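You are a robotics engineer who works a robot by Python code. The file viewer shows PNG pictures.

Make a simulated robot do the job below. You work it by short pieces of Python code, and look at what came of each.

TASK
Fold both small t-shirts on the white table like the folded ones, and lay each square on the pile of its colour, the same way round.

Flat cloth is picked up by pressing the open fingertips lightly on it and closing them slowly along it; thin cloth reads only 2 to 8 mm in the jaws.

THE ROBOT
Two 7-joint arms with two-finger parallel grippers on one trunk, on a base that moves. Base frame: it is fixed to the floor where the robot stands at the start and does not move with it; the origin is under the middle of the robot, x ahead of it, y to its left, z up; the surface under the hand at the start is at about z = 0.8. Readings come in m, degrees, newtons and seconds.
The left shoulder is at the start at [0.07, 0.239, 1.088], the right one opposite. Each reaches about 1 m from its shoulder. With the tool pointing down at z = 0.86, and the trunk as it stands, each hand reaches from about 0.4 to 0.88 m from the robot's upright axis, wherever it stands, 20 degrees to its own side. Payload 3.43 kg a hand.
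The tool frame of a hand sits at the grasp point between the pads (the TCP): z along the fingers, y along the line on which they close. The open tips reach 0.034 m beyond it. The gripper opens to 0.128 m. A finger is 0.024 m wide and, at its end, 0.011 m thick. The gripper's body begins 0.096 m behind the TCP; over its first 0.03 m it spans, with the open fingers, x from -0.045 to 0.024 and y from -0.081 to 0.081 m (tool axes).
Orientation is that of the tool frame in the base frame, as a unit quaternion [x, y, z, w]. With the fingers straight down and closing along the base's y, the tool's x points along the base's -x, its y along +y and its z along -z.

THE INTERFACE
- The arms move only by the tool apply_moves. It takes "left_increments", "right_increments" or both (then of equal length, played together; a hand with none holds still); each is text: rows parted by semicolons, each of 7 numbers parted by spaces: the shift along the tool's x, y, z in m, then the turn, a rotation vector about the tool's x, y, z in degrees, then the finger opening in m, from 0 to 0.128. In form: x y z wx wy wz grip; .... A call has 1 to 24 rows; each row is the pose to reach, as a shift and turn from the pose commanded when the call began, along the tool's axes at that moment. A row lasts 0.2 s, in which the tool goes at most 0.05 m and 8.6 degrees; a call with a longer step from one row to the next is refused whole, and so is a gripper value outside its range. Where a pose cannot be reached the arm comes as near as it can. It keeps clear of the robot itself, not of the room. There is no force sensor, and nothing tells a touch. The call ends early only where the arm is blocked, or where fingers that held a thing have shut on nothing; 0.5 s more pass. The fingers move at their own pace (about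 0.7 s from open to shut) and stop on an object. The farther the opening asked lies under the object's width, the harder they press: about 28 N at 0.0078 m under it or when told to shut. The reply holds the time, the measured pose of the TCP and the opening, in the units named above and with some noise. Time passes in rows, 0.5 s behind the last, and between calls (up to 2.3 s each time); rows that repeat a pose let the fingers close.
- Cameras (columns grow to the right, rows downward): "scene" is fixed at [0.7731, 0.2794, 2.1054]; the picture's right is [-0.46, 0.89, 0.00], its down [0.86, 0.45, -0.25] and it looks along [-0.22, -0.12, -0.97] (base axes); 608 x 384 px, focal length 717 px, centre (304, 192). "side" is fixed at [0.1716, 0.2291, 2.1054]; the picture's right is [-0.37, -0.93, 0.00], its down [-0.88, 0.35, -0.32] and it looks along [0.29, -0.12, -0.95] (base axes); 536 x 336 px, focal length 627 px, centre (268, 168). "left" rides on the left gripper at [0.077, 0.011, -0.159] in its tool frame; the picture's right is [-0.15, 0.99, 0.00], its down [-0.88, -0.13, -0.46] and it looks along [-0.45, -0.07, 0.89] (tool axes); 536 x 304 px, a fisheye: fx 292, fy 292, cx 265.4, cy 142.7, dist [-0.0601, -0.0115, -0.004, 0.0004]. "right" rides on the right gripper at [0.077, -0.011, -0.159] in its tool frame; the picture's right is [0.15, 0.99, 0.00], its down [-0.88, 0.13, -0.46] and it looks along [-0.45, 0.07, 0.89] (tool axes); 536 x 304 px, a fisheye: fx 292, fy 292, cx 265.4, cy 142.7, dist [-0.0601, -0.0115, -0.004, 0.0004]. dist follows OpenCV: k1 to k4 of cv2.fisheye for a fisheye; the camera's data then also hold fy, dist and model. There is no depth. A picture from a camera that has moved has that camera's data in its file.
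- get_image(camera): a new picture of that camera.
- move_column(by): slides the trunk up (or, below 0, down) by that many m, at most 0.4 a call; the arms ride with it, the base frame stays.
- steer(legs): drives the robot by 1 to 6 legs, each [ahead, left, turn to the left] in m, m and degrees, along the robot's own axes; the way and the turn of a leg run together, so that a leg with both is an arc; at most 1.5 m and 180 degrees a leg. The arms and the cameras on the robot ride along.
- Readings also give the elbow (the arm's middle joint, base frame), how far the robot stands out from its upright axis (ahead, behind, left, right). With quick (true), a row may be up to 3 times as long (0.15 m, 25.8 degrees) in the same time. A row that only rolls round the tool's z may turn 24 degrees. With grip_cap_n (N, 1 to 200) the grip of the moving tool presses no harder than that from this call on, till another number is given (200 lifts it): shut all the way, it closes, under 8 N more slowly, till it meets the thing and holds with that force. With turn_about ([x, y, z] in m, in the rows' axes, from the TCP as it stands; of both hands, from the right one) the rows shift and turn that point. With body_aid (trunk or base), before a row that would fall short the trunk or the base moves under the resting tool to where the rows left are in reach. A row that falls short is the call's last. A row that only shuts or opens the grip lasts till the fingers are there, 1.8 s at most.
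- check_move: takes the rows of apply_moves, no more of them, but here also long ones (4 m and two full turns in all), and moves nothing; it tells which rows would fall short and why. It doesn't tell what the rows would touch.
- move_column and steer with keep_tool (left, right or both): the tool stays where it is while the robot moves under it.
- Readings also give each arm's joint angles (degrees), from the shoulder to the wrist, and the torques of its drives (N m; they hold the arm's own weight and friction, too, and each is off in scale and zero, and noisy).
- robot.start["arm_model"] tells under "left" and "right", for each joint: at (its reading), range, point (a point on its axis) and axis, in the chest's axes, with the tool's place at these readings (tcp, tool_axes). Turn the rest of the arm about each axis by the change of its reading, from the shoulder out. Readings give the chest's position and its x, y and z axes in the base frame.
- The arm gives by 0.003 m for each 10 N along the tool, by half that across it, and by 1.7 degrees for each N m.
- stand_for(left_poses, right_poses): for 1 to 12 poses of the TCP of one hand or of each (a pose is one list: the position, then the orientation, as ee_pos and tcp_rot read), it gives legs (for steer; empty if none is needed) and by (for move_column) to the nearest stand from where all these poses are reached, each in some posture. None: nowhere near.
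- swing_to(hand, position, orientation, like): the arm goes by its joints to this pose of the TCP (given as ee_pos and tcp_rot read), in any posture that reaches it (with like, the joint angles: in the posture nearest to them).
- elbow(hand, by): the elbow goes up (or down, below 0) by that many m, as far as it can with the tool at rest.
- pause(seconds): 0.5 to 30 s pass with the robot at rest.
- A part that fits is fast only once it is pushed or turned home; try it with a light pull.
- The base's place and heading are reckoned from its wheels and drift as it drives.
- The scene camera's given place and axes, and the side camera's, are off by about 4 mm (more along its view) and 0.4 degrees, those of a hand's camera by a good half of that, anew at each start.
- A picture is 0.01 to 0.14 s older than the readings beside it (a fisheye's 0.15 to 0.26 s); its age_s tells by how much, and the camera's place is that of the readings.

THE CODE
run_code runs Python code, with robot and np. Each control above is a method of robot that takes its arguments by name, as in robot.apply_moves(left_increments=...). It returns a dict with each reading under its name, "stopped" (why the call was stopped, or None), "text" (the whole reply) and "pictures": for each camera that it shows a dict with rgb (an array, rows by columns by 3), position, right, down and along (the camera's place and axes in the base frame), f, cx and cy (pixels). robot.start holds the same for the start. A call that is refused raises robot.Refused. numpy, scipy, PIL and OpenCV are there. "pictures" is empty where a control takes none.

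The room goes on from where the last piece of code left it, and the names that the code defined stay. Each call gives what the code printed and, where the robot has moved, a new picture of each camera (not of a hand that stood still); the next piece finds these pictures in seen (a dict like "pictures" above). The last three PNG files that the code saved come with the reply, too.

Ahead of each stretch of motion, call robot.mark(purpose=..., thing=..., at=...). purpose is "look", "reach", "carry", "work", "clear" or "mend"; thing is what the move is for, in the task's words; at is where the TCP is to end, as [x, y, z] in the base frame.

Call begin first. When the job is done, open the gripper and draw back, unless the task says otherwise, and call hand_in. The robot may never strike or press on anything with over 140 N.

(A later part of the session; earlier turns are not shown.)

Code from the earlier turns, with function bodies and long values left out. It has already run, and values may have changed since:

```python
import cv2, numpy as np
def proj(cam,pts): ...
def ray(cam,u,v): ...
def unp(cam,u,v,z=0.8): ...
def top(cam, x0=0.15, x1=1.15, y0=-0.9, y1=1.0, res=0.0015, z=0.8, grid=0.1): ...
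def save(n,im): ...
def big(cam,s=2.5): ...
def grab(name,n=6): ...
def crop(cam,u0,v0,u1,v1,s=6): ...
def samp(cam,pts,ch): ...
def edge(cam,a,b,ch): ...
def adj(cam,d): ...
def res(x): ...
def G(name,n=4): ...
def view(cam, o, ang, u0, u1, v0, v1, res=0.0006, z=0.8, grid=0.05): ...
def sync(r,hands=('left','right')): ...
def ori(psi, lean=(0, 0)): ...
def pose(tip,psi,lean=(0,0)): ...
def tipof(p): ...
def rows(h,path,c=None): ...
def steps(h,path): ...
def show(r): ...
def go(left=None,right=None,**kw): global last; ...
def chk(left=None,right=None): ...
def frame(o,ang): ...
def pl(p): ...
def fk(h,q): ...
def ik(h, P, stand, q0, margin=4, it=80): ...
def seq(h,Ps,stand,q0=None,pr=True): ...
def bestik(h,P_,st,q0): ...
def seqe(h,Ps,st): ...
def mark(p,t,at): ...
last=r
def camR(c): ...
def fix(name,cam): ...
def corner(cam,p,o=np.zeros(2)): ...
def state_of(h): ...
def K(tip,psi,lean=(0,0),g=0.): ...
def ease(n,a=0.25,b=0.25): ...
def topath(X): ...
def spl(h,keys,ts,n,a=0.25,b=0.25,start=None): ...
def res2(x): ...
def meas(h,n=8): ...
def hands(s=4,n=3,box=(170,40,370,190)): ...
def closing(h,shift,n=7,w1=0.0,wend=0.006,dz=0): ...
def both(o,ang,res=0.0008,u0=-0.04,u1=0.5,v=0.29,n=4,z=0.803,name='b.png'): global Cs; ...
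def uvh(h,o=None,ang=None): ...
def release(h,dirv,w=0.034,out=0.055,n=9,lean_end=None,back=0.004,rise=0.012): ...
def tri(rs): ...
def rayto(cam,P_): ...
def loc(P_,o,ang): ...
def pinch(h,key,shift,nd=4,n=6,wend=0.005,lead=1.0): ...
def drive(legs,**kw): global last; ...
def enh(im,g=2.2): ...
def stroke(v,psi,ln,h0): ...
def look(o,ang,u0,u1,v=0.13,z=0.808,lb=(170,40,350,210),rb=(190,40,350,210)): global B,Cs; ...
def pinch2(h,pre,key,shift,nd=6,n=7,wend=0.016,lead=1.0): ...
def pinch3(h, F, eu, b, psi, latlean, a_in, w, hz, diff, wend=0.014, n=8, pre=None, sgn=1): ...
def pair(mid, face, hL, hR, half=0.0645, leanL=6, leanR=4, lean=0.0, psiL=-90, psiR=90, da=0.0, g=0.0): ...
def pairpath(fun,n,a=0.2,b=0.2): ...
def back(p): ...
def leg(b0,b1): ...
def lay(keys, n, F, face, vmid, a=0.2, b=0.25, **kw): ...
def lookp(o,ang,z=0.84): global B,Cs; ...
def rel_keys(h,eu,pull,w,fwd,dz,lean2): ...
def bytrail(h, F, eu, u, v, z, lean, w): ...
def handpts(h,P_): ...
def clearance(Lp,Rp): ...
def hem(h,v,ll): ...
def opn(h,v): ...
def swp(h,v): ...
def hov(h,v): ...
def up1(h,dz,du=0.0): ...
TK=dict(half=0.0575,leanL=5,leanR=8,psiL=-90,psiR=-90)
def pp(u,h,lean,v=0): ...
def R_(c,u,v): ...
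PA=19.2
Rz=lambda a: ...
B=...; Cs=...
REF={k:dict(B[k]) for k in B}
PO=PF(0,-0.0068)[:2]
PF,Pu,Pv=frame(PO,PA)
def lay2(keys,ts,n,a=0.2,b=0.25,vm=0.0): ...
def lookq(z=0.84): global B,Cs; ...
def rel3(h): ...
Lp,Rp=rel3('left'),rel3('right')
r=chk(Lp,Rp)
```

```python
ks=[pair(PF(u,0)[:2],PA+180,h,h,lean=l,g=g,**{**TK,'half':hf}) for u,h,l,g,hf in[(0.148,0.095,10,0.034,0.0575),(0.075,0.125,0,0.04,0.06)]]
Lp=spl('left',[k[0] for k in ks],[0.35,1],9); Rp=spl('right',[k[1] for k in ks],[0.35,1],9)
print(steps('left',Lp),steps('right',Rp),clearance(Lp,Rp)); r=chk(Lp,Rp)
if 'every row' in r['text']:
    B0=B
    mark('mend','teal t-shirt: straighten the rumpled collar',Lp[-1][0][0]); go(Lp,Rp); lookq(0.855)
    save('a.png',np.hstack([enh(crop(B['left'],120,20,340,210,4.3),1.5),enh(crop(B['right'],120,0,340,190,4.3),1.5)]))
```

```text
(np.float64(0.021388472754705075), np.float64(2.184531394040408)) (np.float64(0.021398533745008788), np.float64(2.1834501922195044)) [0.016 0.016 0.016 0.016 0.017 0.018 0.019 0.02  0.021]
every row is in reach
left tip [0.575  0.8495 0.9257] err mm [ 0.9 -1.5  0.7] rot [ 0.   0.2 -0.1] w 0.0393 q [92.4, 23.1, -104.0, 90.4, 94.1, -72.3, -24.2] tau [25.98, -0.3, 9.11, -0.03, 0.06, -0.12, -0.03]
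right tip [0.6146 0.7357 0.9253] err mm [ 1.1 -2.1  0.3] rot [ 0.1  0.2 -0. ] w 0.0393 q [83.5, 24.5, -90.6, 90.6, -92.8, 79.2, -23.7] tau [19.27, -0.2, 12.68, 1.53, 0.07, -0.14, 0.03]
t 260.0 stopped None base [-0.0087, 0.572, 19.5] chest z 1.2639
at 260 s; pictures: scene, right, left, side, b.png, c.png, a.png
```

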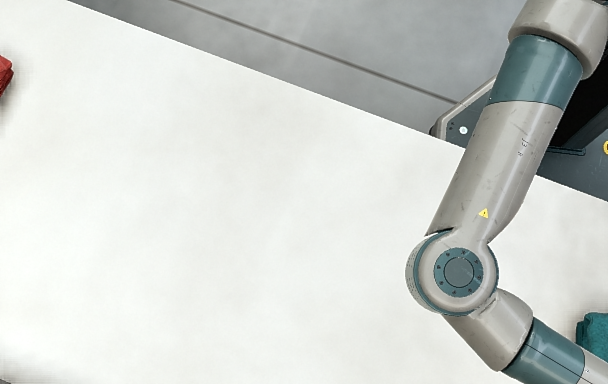

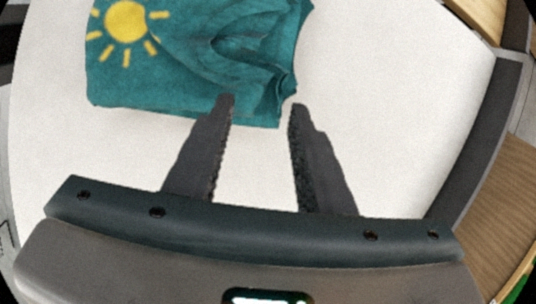

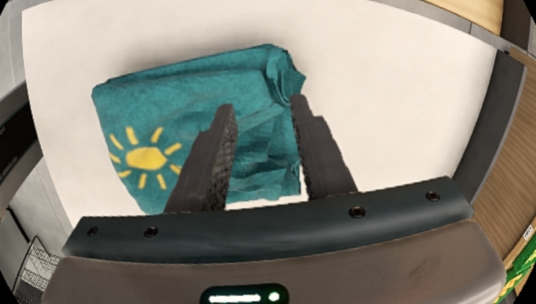

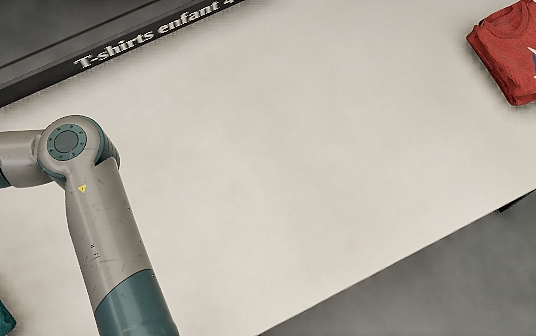

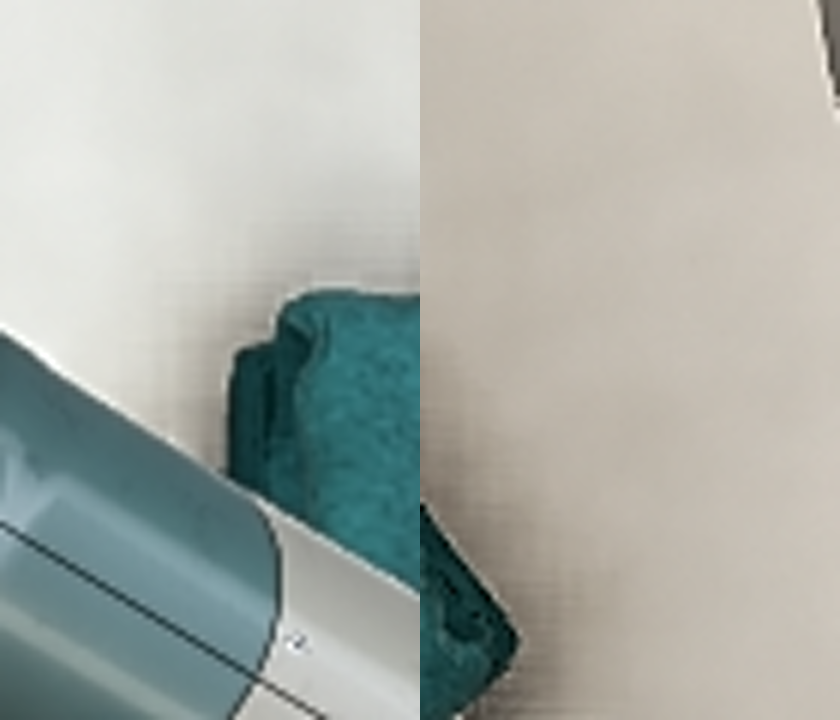

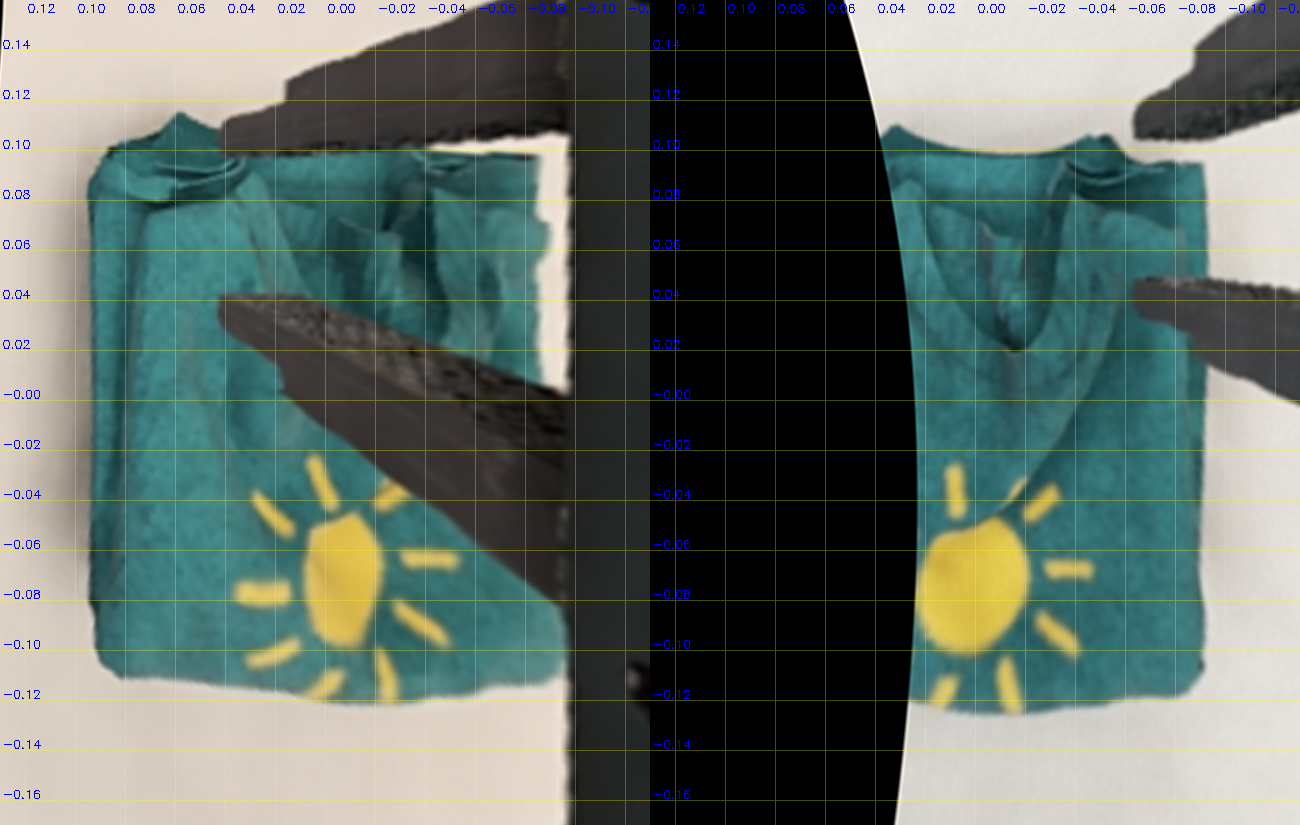

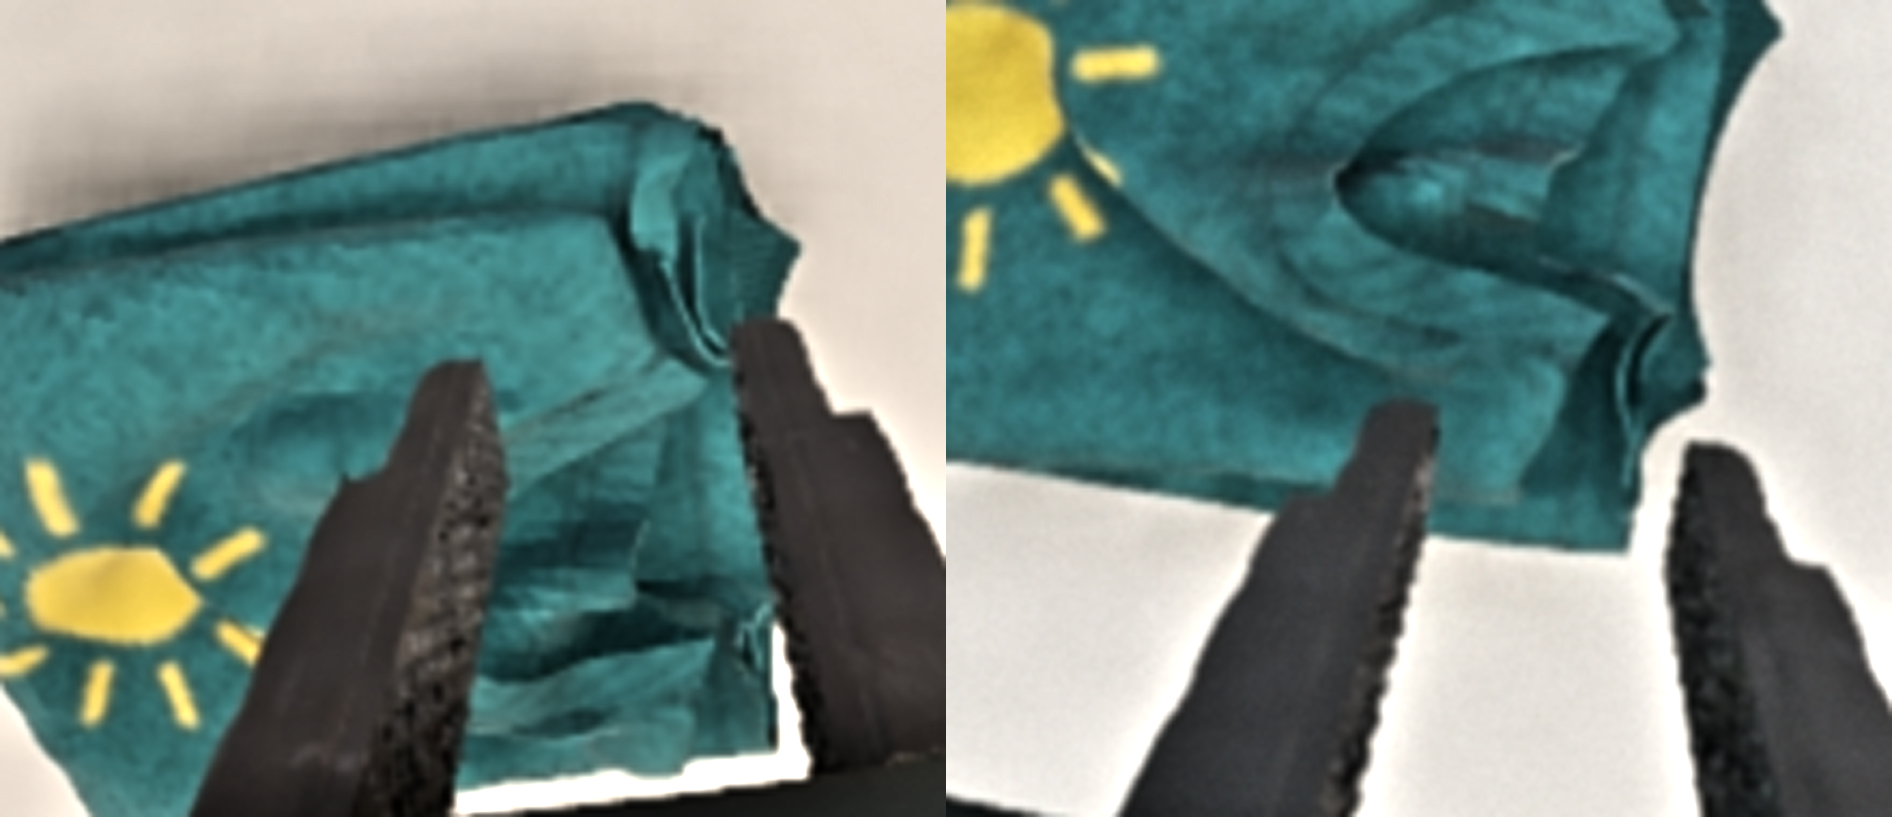

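```python
from scipy import ndimage as ndi
def sweep(cams,o,ang,u0,u1,v0,v1,res=0.0007,zs=np.arange(0.825,0.905,0.002),win=7):
    sc=[]
    for z in zs:
        ims=[view(c,o,ang,u0,u1,v0,v1,res,z=z,grid=0).astype(np.float32) for c in cams]
        ms=[((im[...,1]-im[...,0]>14)|((im[...,0]-im[...,2])>70)) for im in ims]
        gs=[np.log(im[...,1]+8) for im in ims]; gs=[ndi.gaussian_filter(g,0.8)-ndi.gaussian_filter(g,5) for g in gs]
        S=0;W=0
        for i in range(len(ims)):
            for j in range(i+1,len(ims)):
                m=(ms[i]&ms[j]).astype(np.float32); f=lambda x:ndi.gaussian_filter(x*m,win)
                w=ndi.gaussian_filter(m,win); S=S+w*f(gs[i]*gs[j])/np.sqrt(f(gs[i]**2)*f(gs[j]**2)+1e-9); W=W+w
        sc.append(S/(W+0.3))
    sc=np.array(sc); return zs[sc.argmax(0)],sc.max(0)
def hmap(cams,name='a.png',u0=-0.14,u1=0.13,v=0.11,res=0.0007,ref=1):
    Z,S=sweep(cams,PO,PA,u0,u1,-v,v,res)
    im=cv2.applyColorMap(np.clip((Z-0.825)/0.08*255,0,255).astype(np.uint8),cv2.COLORMAP_JET)[...,::-1].copy(); im[S<0.3]=0
    k=3; im=cv2.resize(im,None,fx=k,fy=k,interpolation=cv2.INTER_NEAREST)
    for u in np.arange(-0.12,0.121,0.02):
        for vv in np.arange(-0.08,0.081,0.02):
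            r=int((u1-u)/res); c=int((v-vv)/res)
            if S[r,c]>0.3: cv2.putText(im,'%d'%round((Z[r,c]-0.8)*1000),(c*k-10,r*k+5),0,0.5,(0,0,0),2)
        cv2.putText(im,'%.2f'%u,(2,int((u1-u)/res)*k),0,0.5,(255,255,255),1)
    for vv in np.arange(-0.08,0.081,0.02): cv2.putText(im,'%.2f'%vv,(int((v-vv)/res)*k-15,12),0,0.5,(255,255,255),1)
    save(name,im); return Z,S
Z,S=hmap([B['left'],B['right'],B0['left'],B0['right']])
save('b.png',np.vstack([np.hstack([enh(view(c,PO,PA,0.0,0.13,-0.11,0.11,0.0004,z=z,grid=0.02),1.5) for c in(B['left'],B['right'],B0['right'])]) for z in(0.845,0.86,0.875)]))
```

```text
at 260 s; pictures: a.png, b.png
```

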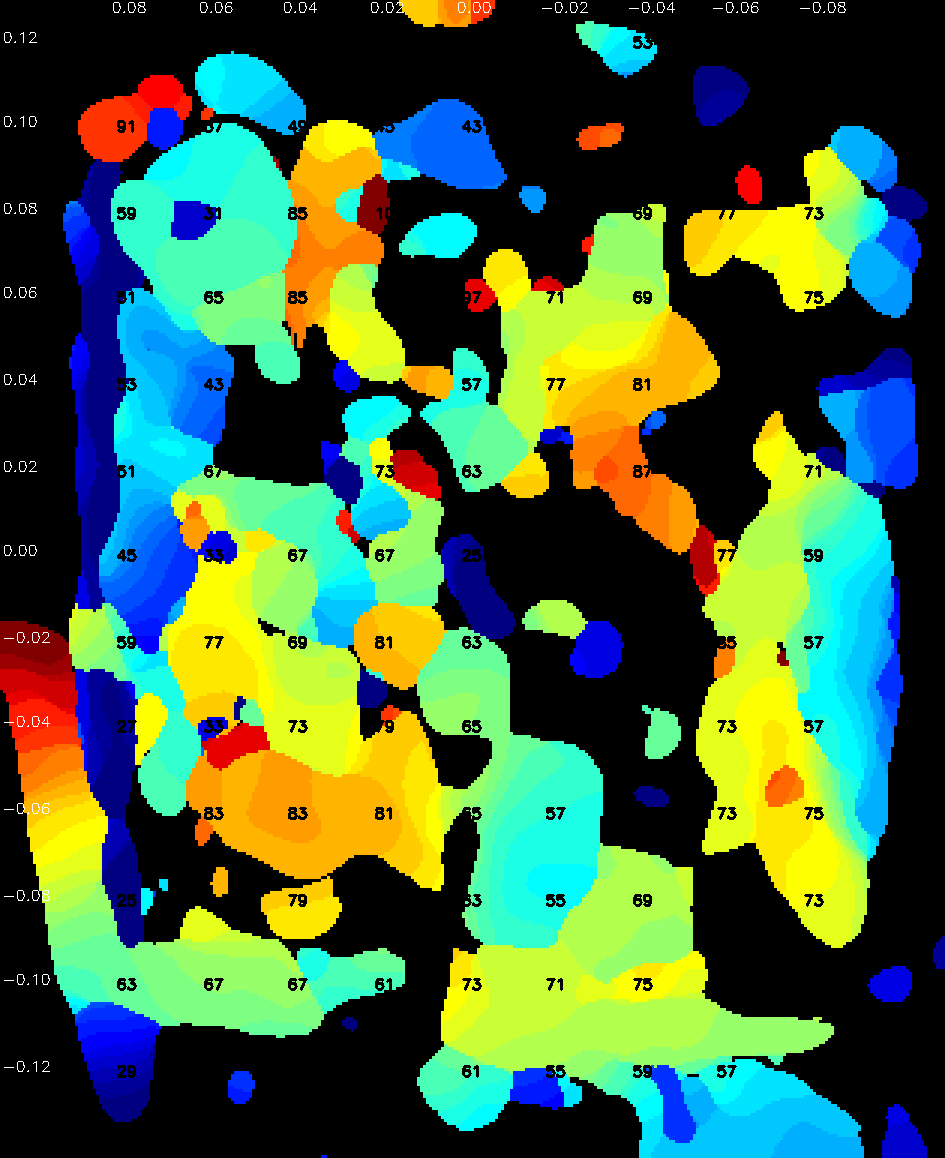

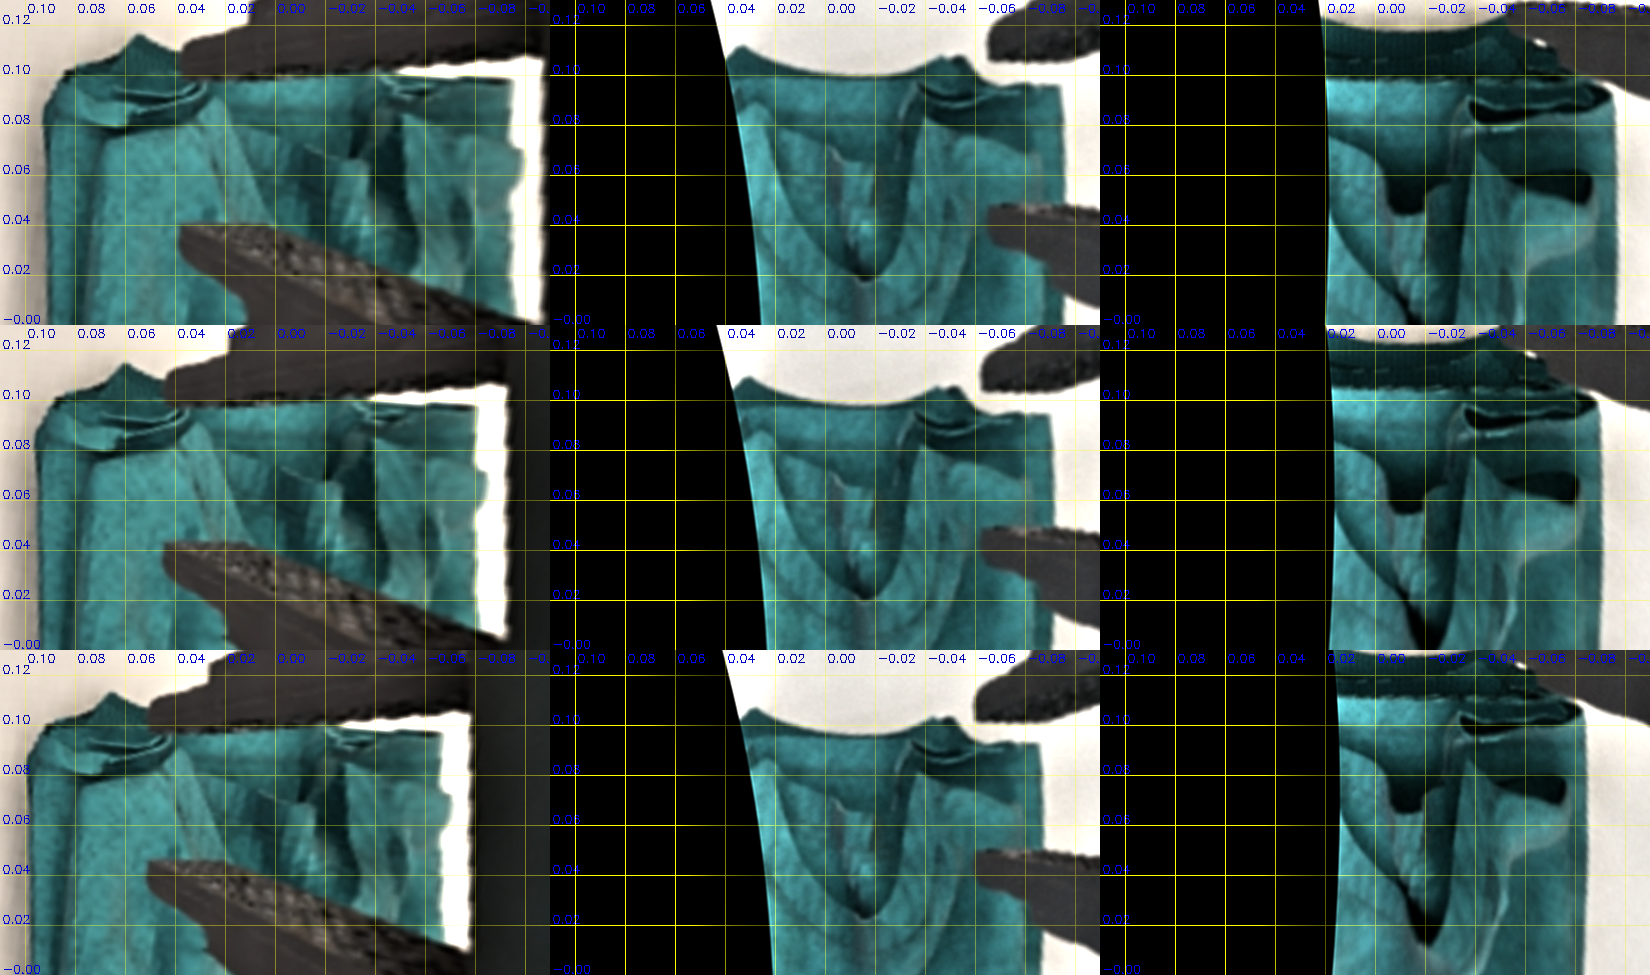

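```python
PSI=PA+90
def kk(h,u,v,hh,g,la=0,ll=None):
    ll=(5 if h=='left' else -8) if ll is None else ll
    return K(PF(u,v,hh),PSI,Pv*ll+Pu*la,g)
tau0={h:np.array(last[h+'_joint torques']) for h in('left','right')}
Lp=spl('left',[kk('left',0.049,0.059,0.085,0.04),kk('left',0.049,0.059,0.037,0.04)],[0.42,1],10,0.2,0.5)
Rp=spl('right',[kk('right',0.045,-0.059,0.092,0.04),kk('right',0.045,-0.060,0.037,0.04)],[0.4,1],10,0.2,0.5)
print(steps('left',Lp),steps('right',Rp),clearance(Lp,Rp)); r=chk(Lp,Rp)
if 'every row' in r['text']:
    mark('mend','teal t-shirt: straighten the rumpled collar',Lp[-1][0][0]); go(Lp,Rp); lookq(0.845)
    save('a.png',np.hstack([enh(crop(B['left'],120,20,340,210,4.3),1.5),enh(crop(B['right'],120,0,340,190,4.3),1.5)]))
```

```text
(np.float64(0.01567802489358386), np.float64(1.2998849216372094e-14)) (np.float64(0.015694982957331387), np.float64(1.9252951845171446e-14)) [0.021 0.02  0.02  0.02  0.02  0.02  0.02  0.02  0.02  0.02 ]
every row is in reach
left tip [0.5501 0.8402 0.8384] err mm [ 0.3 -1.3  1.4] rot [ 0.   0.2 -0.2] w 0.0393 q [85.9, 22.9, -107.8, 92.2, 86.9, -66.1, -20.3] tau [24.34, 0.04, 8.29, 0.25, -0.03, -0.11, -0.06]
right tip [0.5856 0.7261 0.838 ] err mm [ 0.5 -1.9  0.9] rot [ 0.3  0.3 -0. ] w 0.0393 q [76.5, 25.1, -93.9, 93.2, -100.0, 73.4, -20.8] tau [17.14, 0.12, 10.86, 2.11, -0.09, -0.14, 0.05]
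t 262.5 stopped None base [-0.0087, 0.572, 19.5] chest z 1.2624
at 263 s; pictures: scene, right, left, side, b.png, c.png, a.png
```

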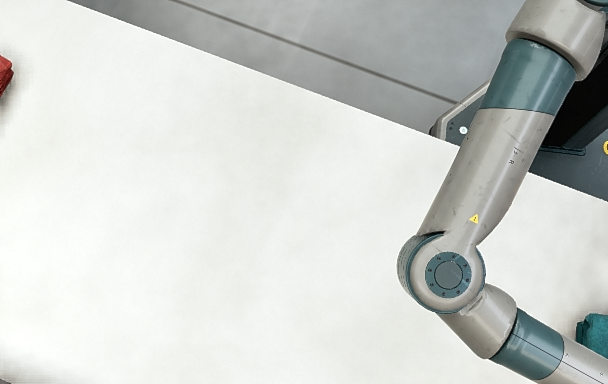

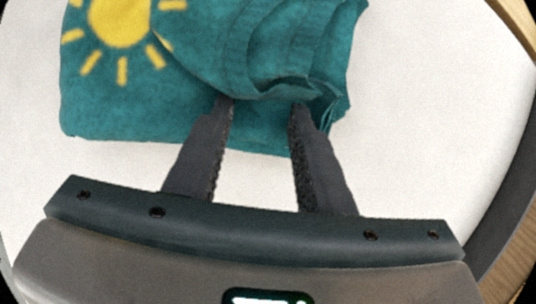

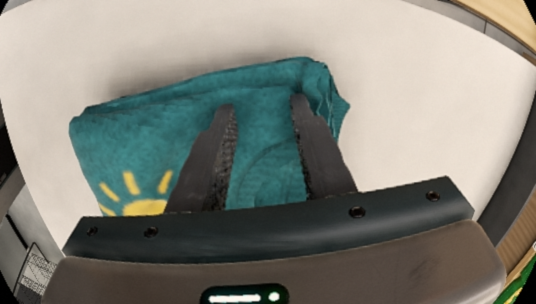

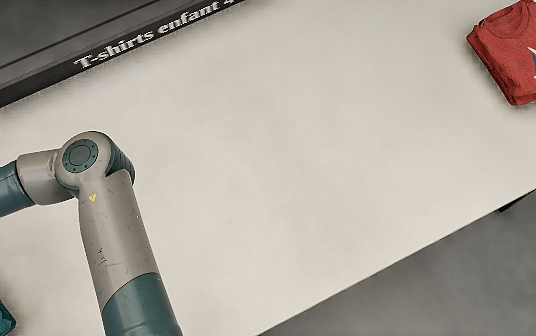

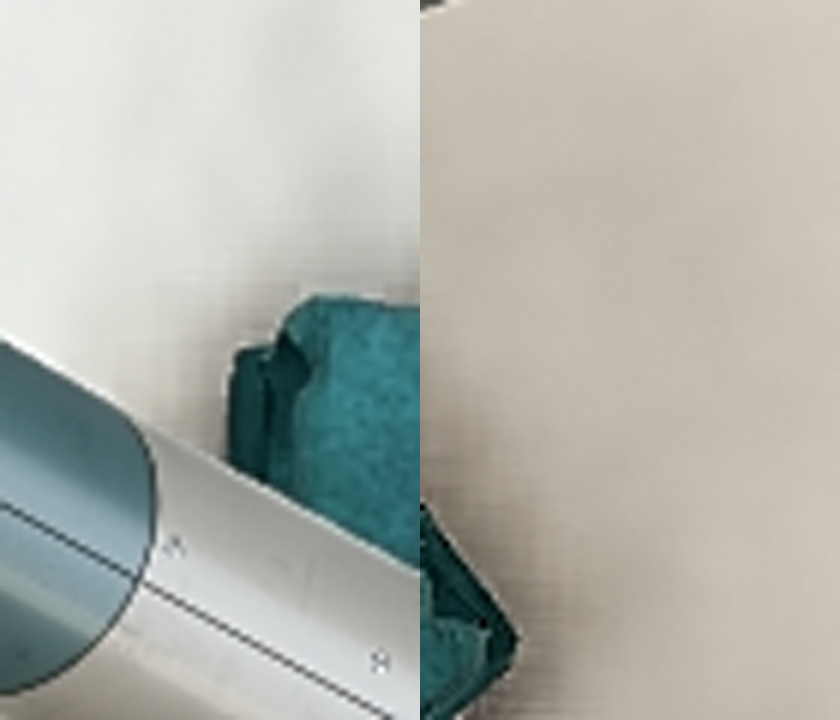

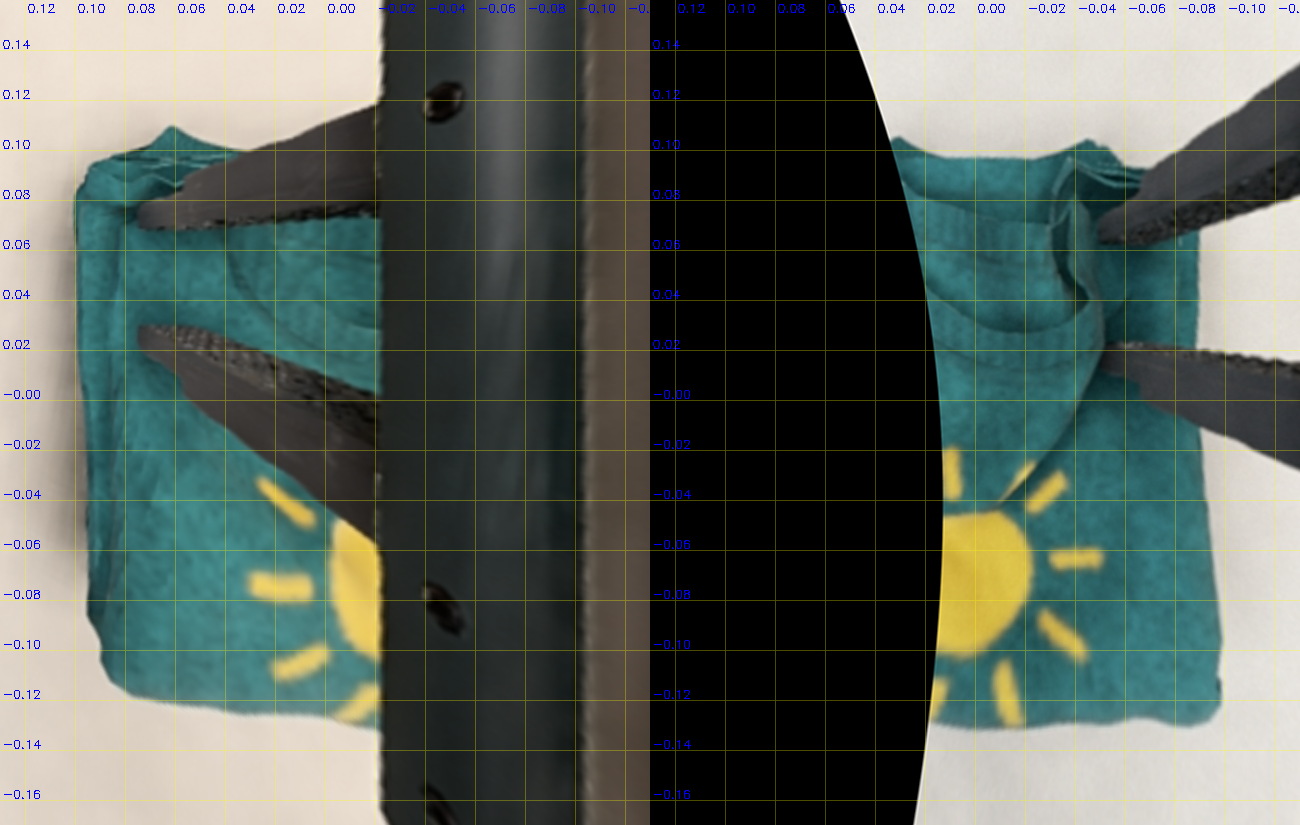

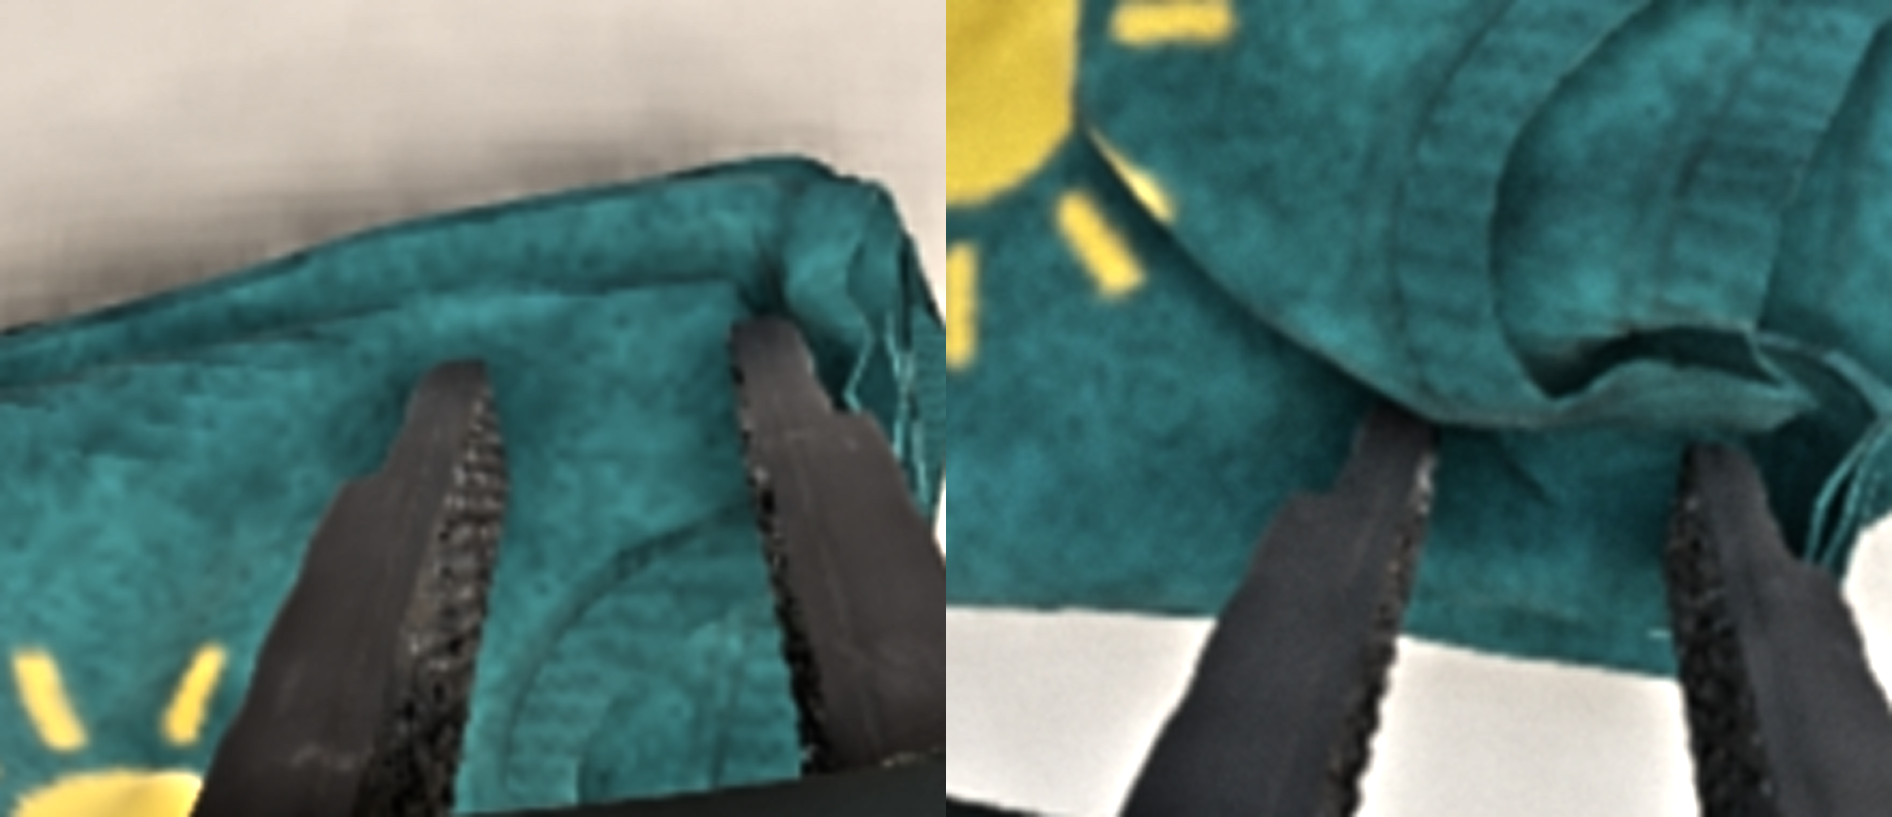

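```python
B={k:G(k,12) for k in B}
save('a.png',np.hstack([enh(view(B['left'],PO,PA,-0.03,0.12,-0.02,0.11,0.00017,z=0.84,grid=0.01),2.2),enh(view(B['right'],PO,PA,-0.03,0.12,-0.10,0.04,0.00017,z=0.84,grid=0.01),2.2)]))
save('b.png',np.hstack([enh(view(REF['right'],PO,PA,-0.13,0.12,-0.10,0.10,0.0003,z=0.828,grid=0.01),2)]))
print([(k,loc(np.array(B[k]['position']),PO,PA)) for k in B])
```

```text
[('left', array([0.0617, 0.1512, 0.2229])), ('right', array([ 0.0351, -0.0144,  0.2406]))]
at 263 s; pictures: a.png, b.png
```

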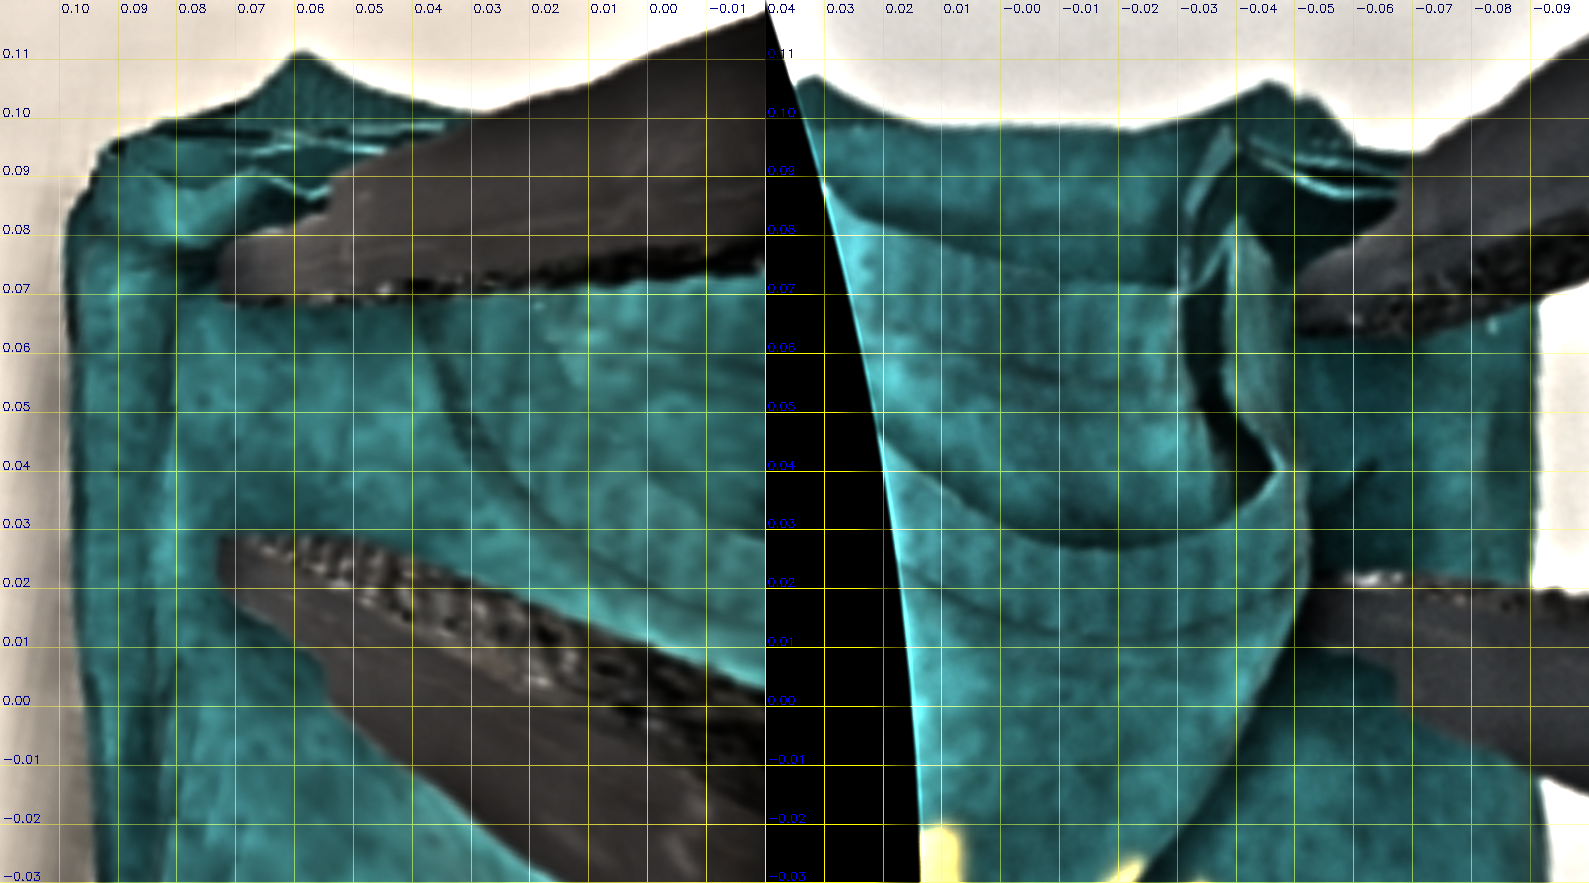

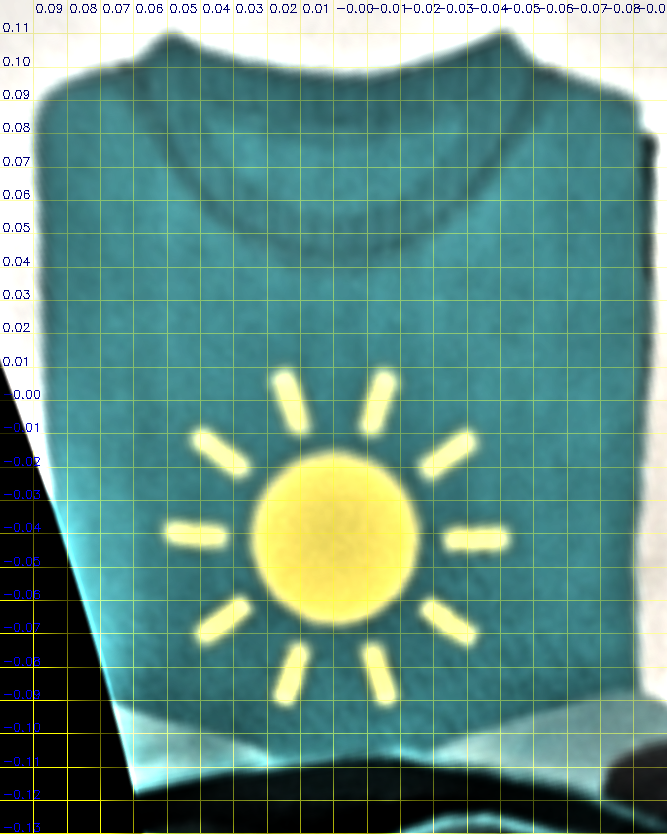

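```python
Lp=spl('left',[kk('left',0.049,0.0785,0.0352,0.04,ll=3)],[1],7,0.3,0.3)
Rp=spl('right',[kk('right',0.045,-0.077,0.0352,0.04,ll=-5)],[1],7,0.3,0.3)
print(steps('left',Lp),steps('right',Rp),clearance(Lp,Rp)); r=chk(Lp,Rp)
def lookr(z=0.842):
    lookq(z); save('a.png',np.hstack([enh(crop(B['left'],120,20,340,210,4.3),1.5),enh(crop(B['right'],120,0,340,190,4.3),1.5)]))
if 'every row' in r['text']:
    mark('mend','teal t-shirt: straighten the rumpled collar',Lp[-1][0][0]); go(Lp,Rp); lookr()
```

```text
(np.float64(0.0033608071713014513), np.float64(0.36537678501289655)) (np.float64(0.0027978475405829786), np.float64(0.5480651775193465)) [0.022 0.024 0.028 0.031 0.034 0.037 0.038]
every row is in reach
left tip [0.5439 0.8583 0.8361] err mm [ 0.4 -1.5  0.8] rot [-0.2 -0.1 -0.1] w 0.0393 q [86.2, 24.1, -108.5, 92.8, 86.2, -67.1, -20.5] tau [25.02, 0.23, 7.98, -0.54, -0.18, -0.21, -0.12]
right tip [0.5914 0.7115 0.8357] err mm [ 0.6 -0.5  0.5] rot [ 0.3  0.1 -0. ] w 0.0393 q [77.2, 25.3, -95.0, 93.4, -100.8, 75.3, -20.4] tau [17.78, 1.37, 11.01, 1.62, -0.22, 0.06, -0.02]
t 264.7 stopped None base [-0.0087, 0.572, 19.5] chest z 1.2623
at 265 s; pictures: scene, right, left, side, b.png, c.png, a.png
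```

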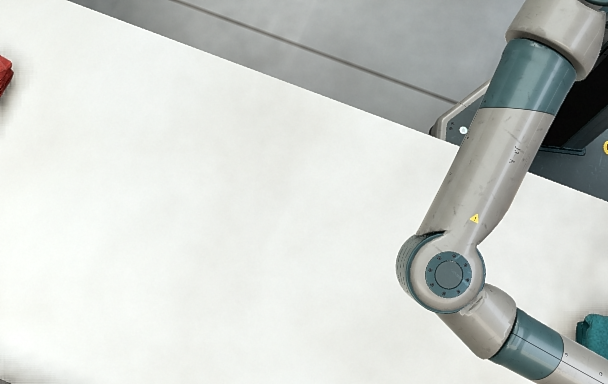

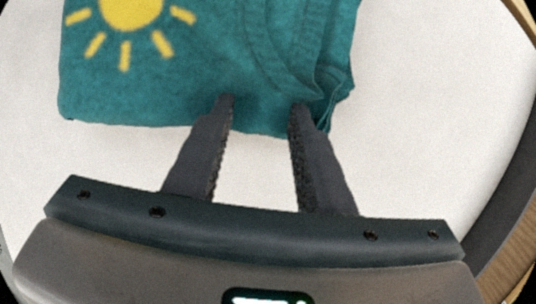

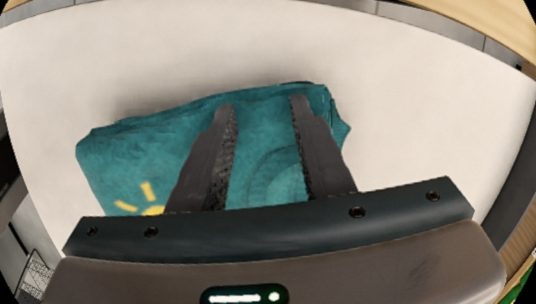

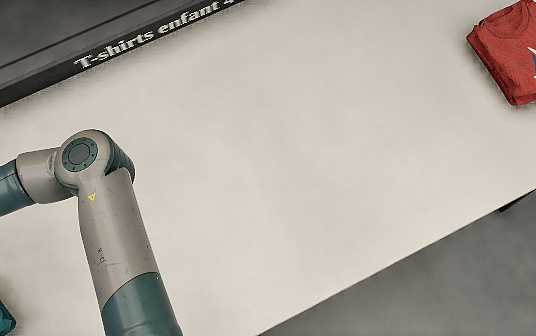

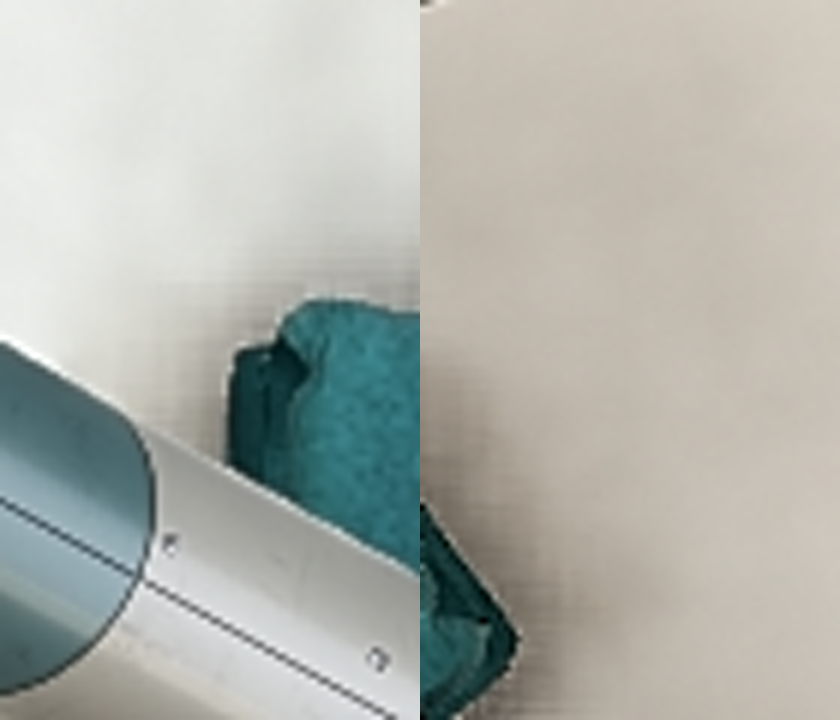

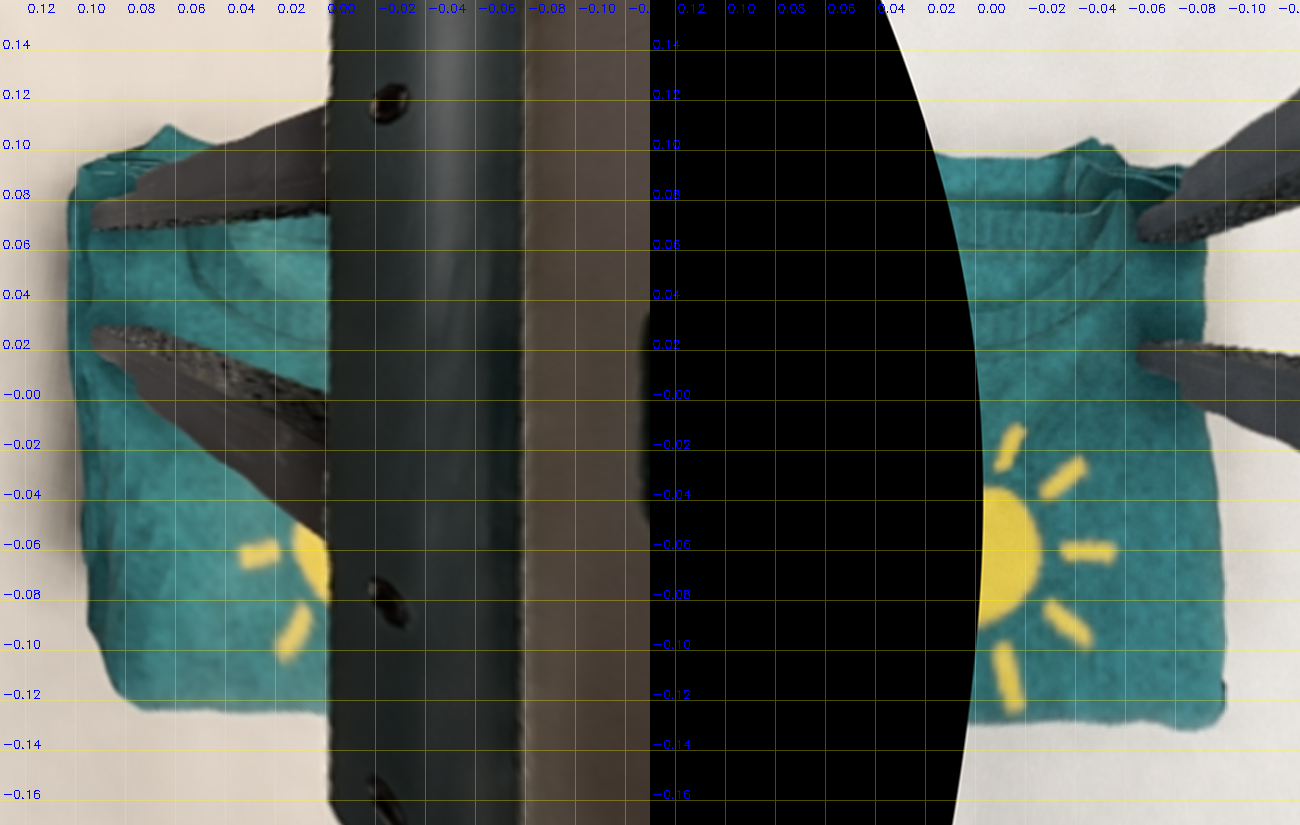

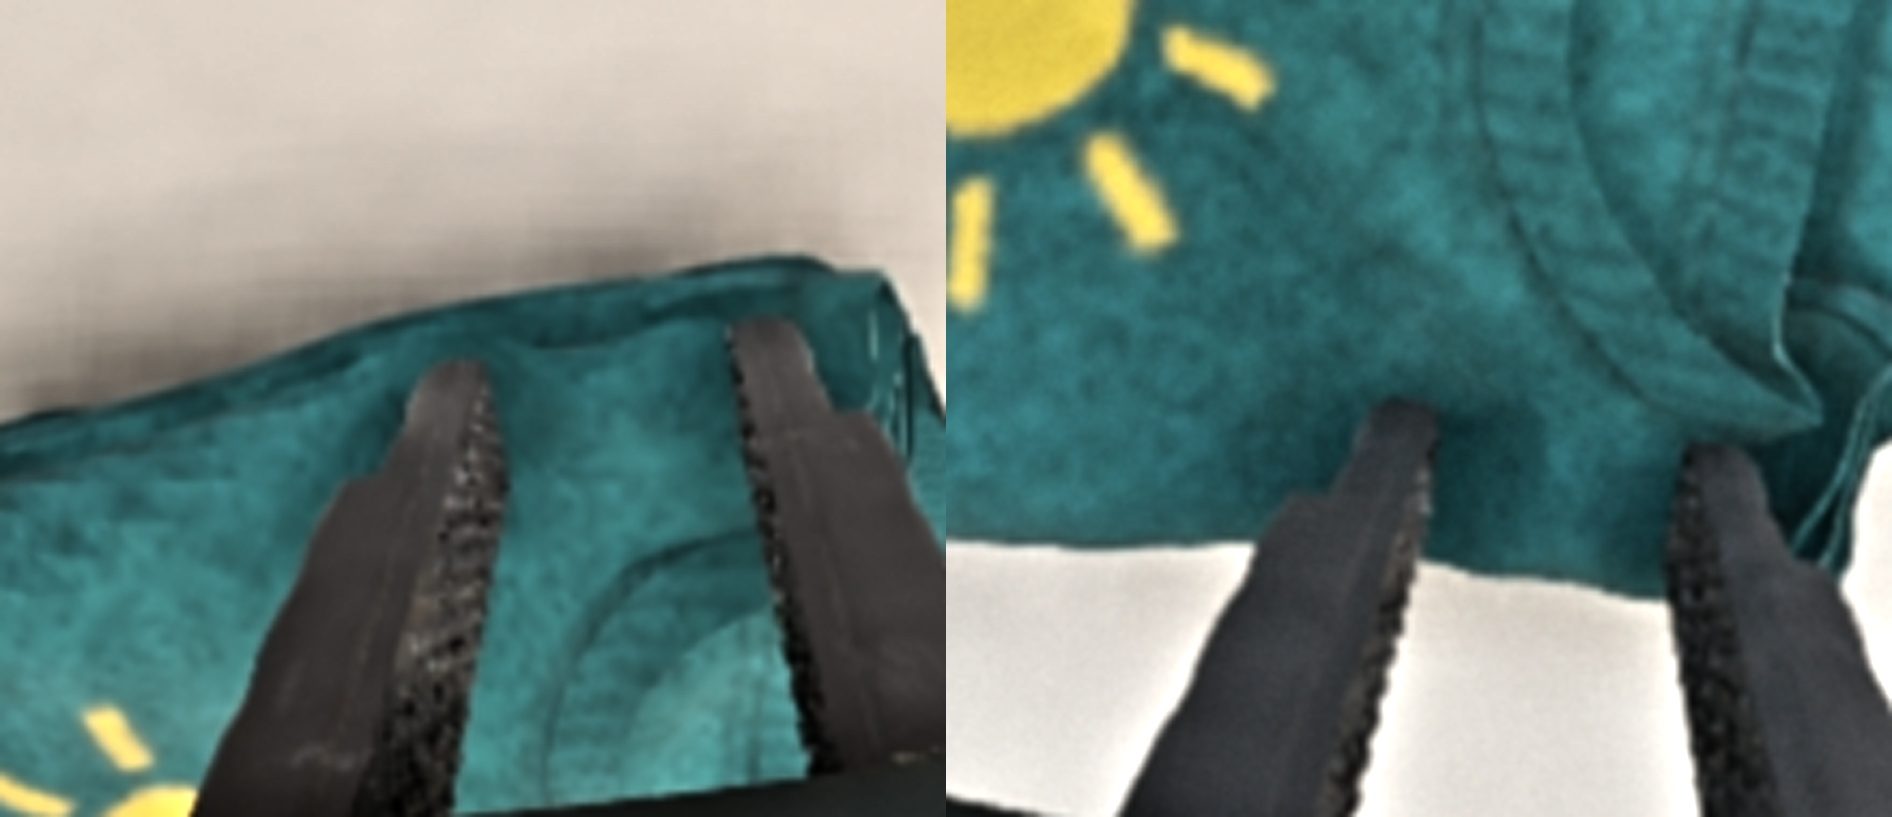

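```python
def worm(h,v,ll,fix,sgn,w0,w1,hh,n=6):
    # the pad at u=fix stays (sgn=-1: the front pad, +1: the rear pad); the arm leads the jaws by most of a row
    gs=np.linspace(w0,w1,n+1); X=[]
    for i in range(n+1):
        ge=w0+(w1-w0)*min(1,(i+0.8)/n); X.append(kk(h,fix+sgn*ge/2,v,hh,gs[i],ll=ll))
    return topath(X)
Lp=worm('left',0.0785,3,0.069,-1,0.04,0.016,0.0348); Rp=worm('right',-0.077,-5,0.065,-1,0.04,0.015,0.0345)
print(steps('left',Lp),steps('right',Rp)); r=chk(Lp,Rp)
if 'every row' in r['text']:
    mark('mend','teal t-shirt: draw the top layer forward',Lp[-1][0][0]); go(Lp,Rp); lookr()
```

```text
(np.float64(0.0019999999999999957), np.float64(0.0)) (np.float64(0.0020833333333333554), np.float64(0.0))
every row is in reach
left tip [0.5552 0.8624 0.8356] err mm [ 0.3 -1.4  0.7] rot [-0.2 -0.1  0. ] w 0.0155 q [85.8, 23.4, -108.0, 90.2, 87.0, -67.4, -22.6] tau [25.51, -0.82, 7.94, -0.76, -0.38, 0.06, -0.19]
right tip [0.6032 0.714  0.8346] err mm [ 0.7 -1.9  0.1] rot [ 0.1  0.2 -0. ] w 0.0146 q [77.2, 24.6, -94.8, 90.6, -100.0, 75.4, -22.5] tau [18.24, 0.96, 11.9, 2.2, -0.27, -0.08, 0.03]
t 269.7 stopped None base [-0.0087, 0.572, 19.5] chest z 1.2623
at 270 s; pictures: scene, right, left, side, b.png, c.png, a.png
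```

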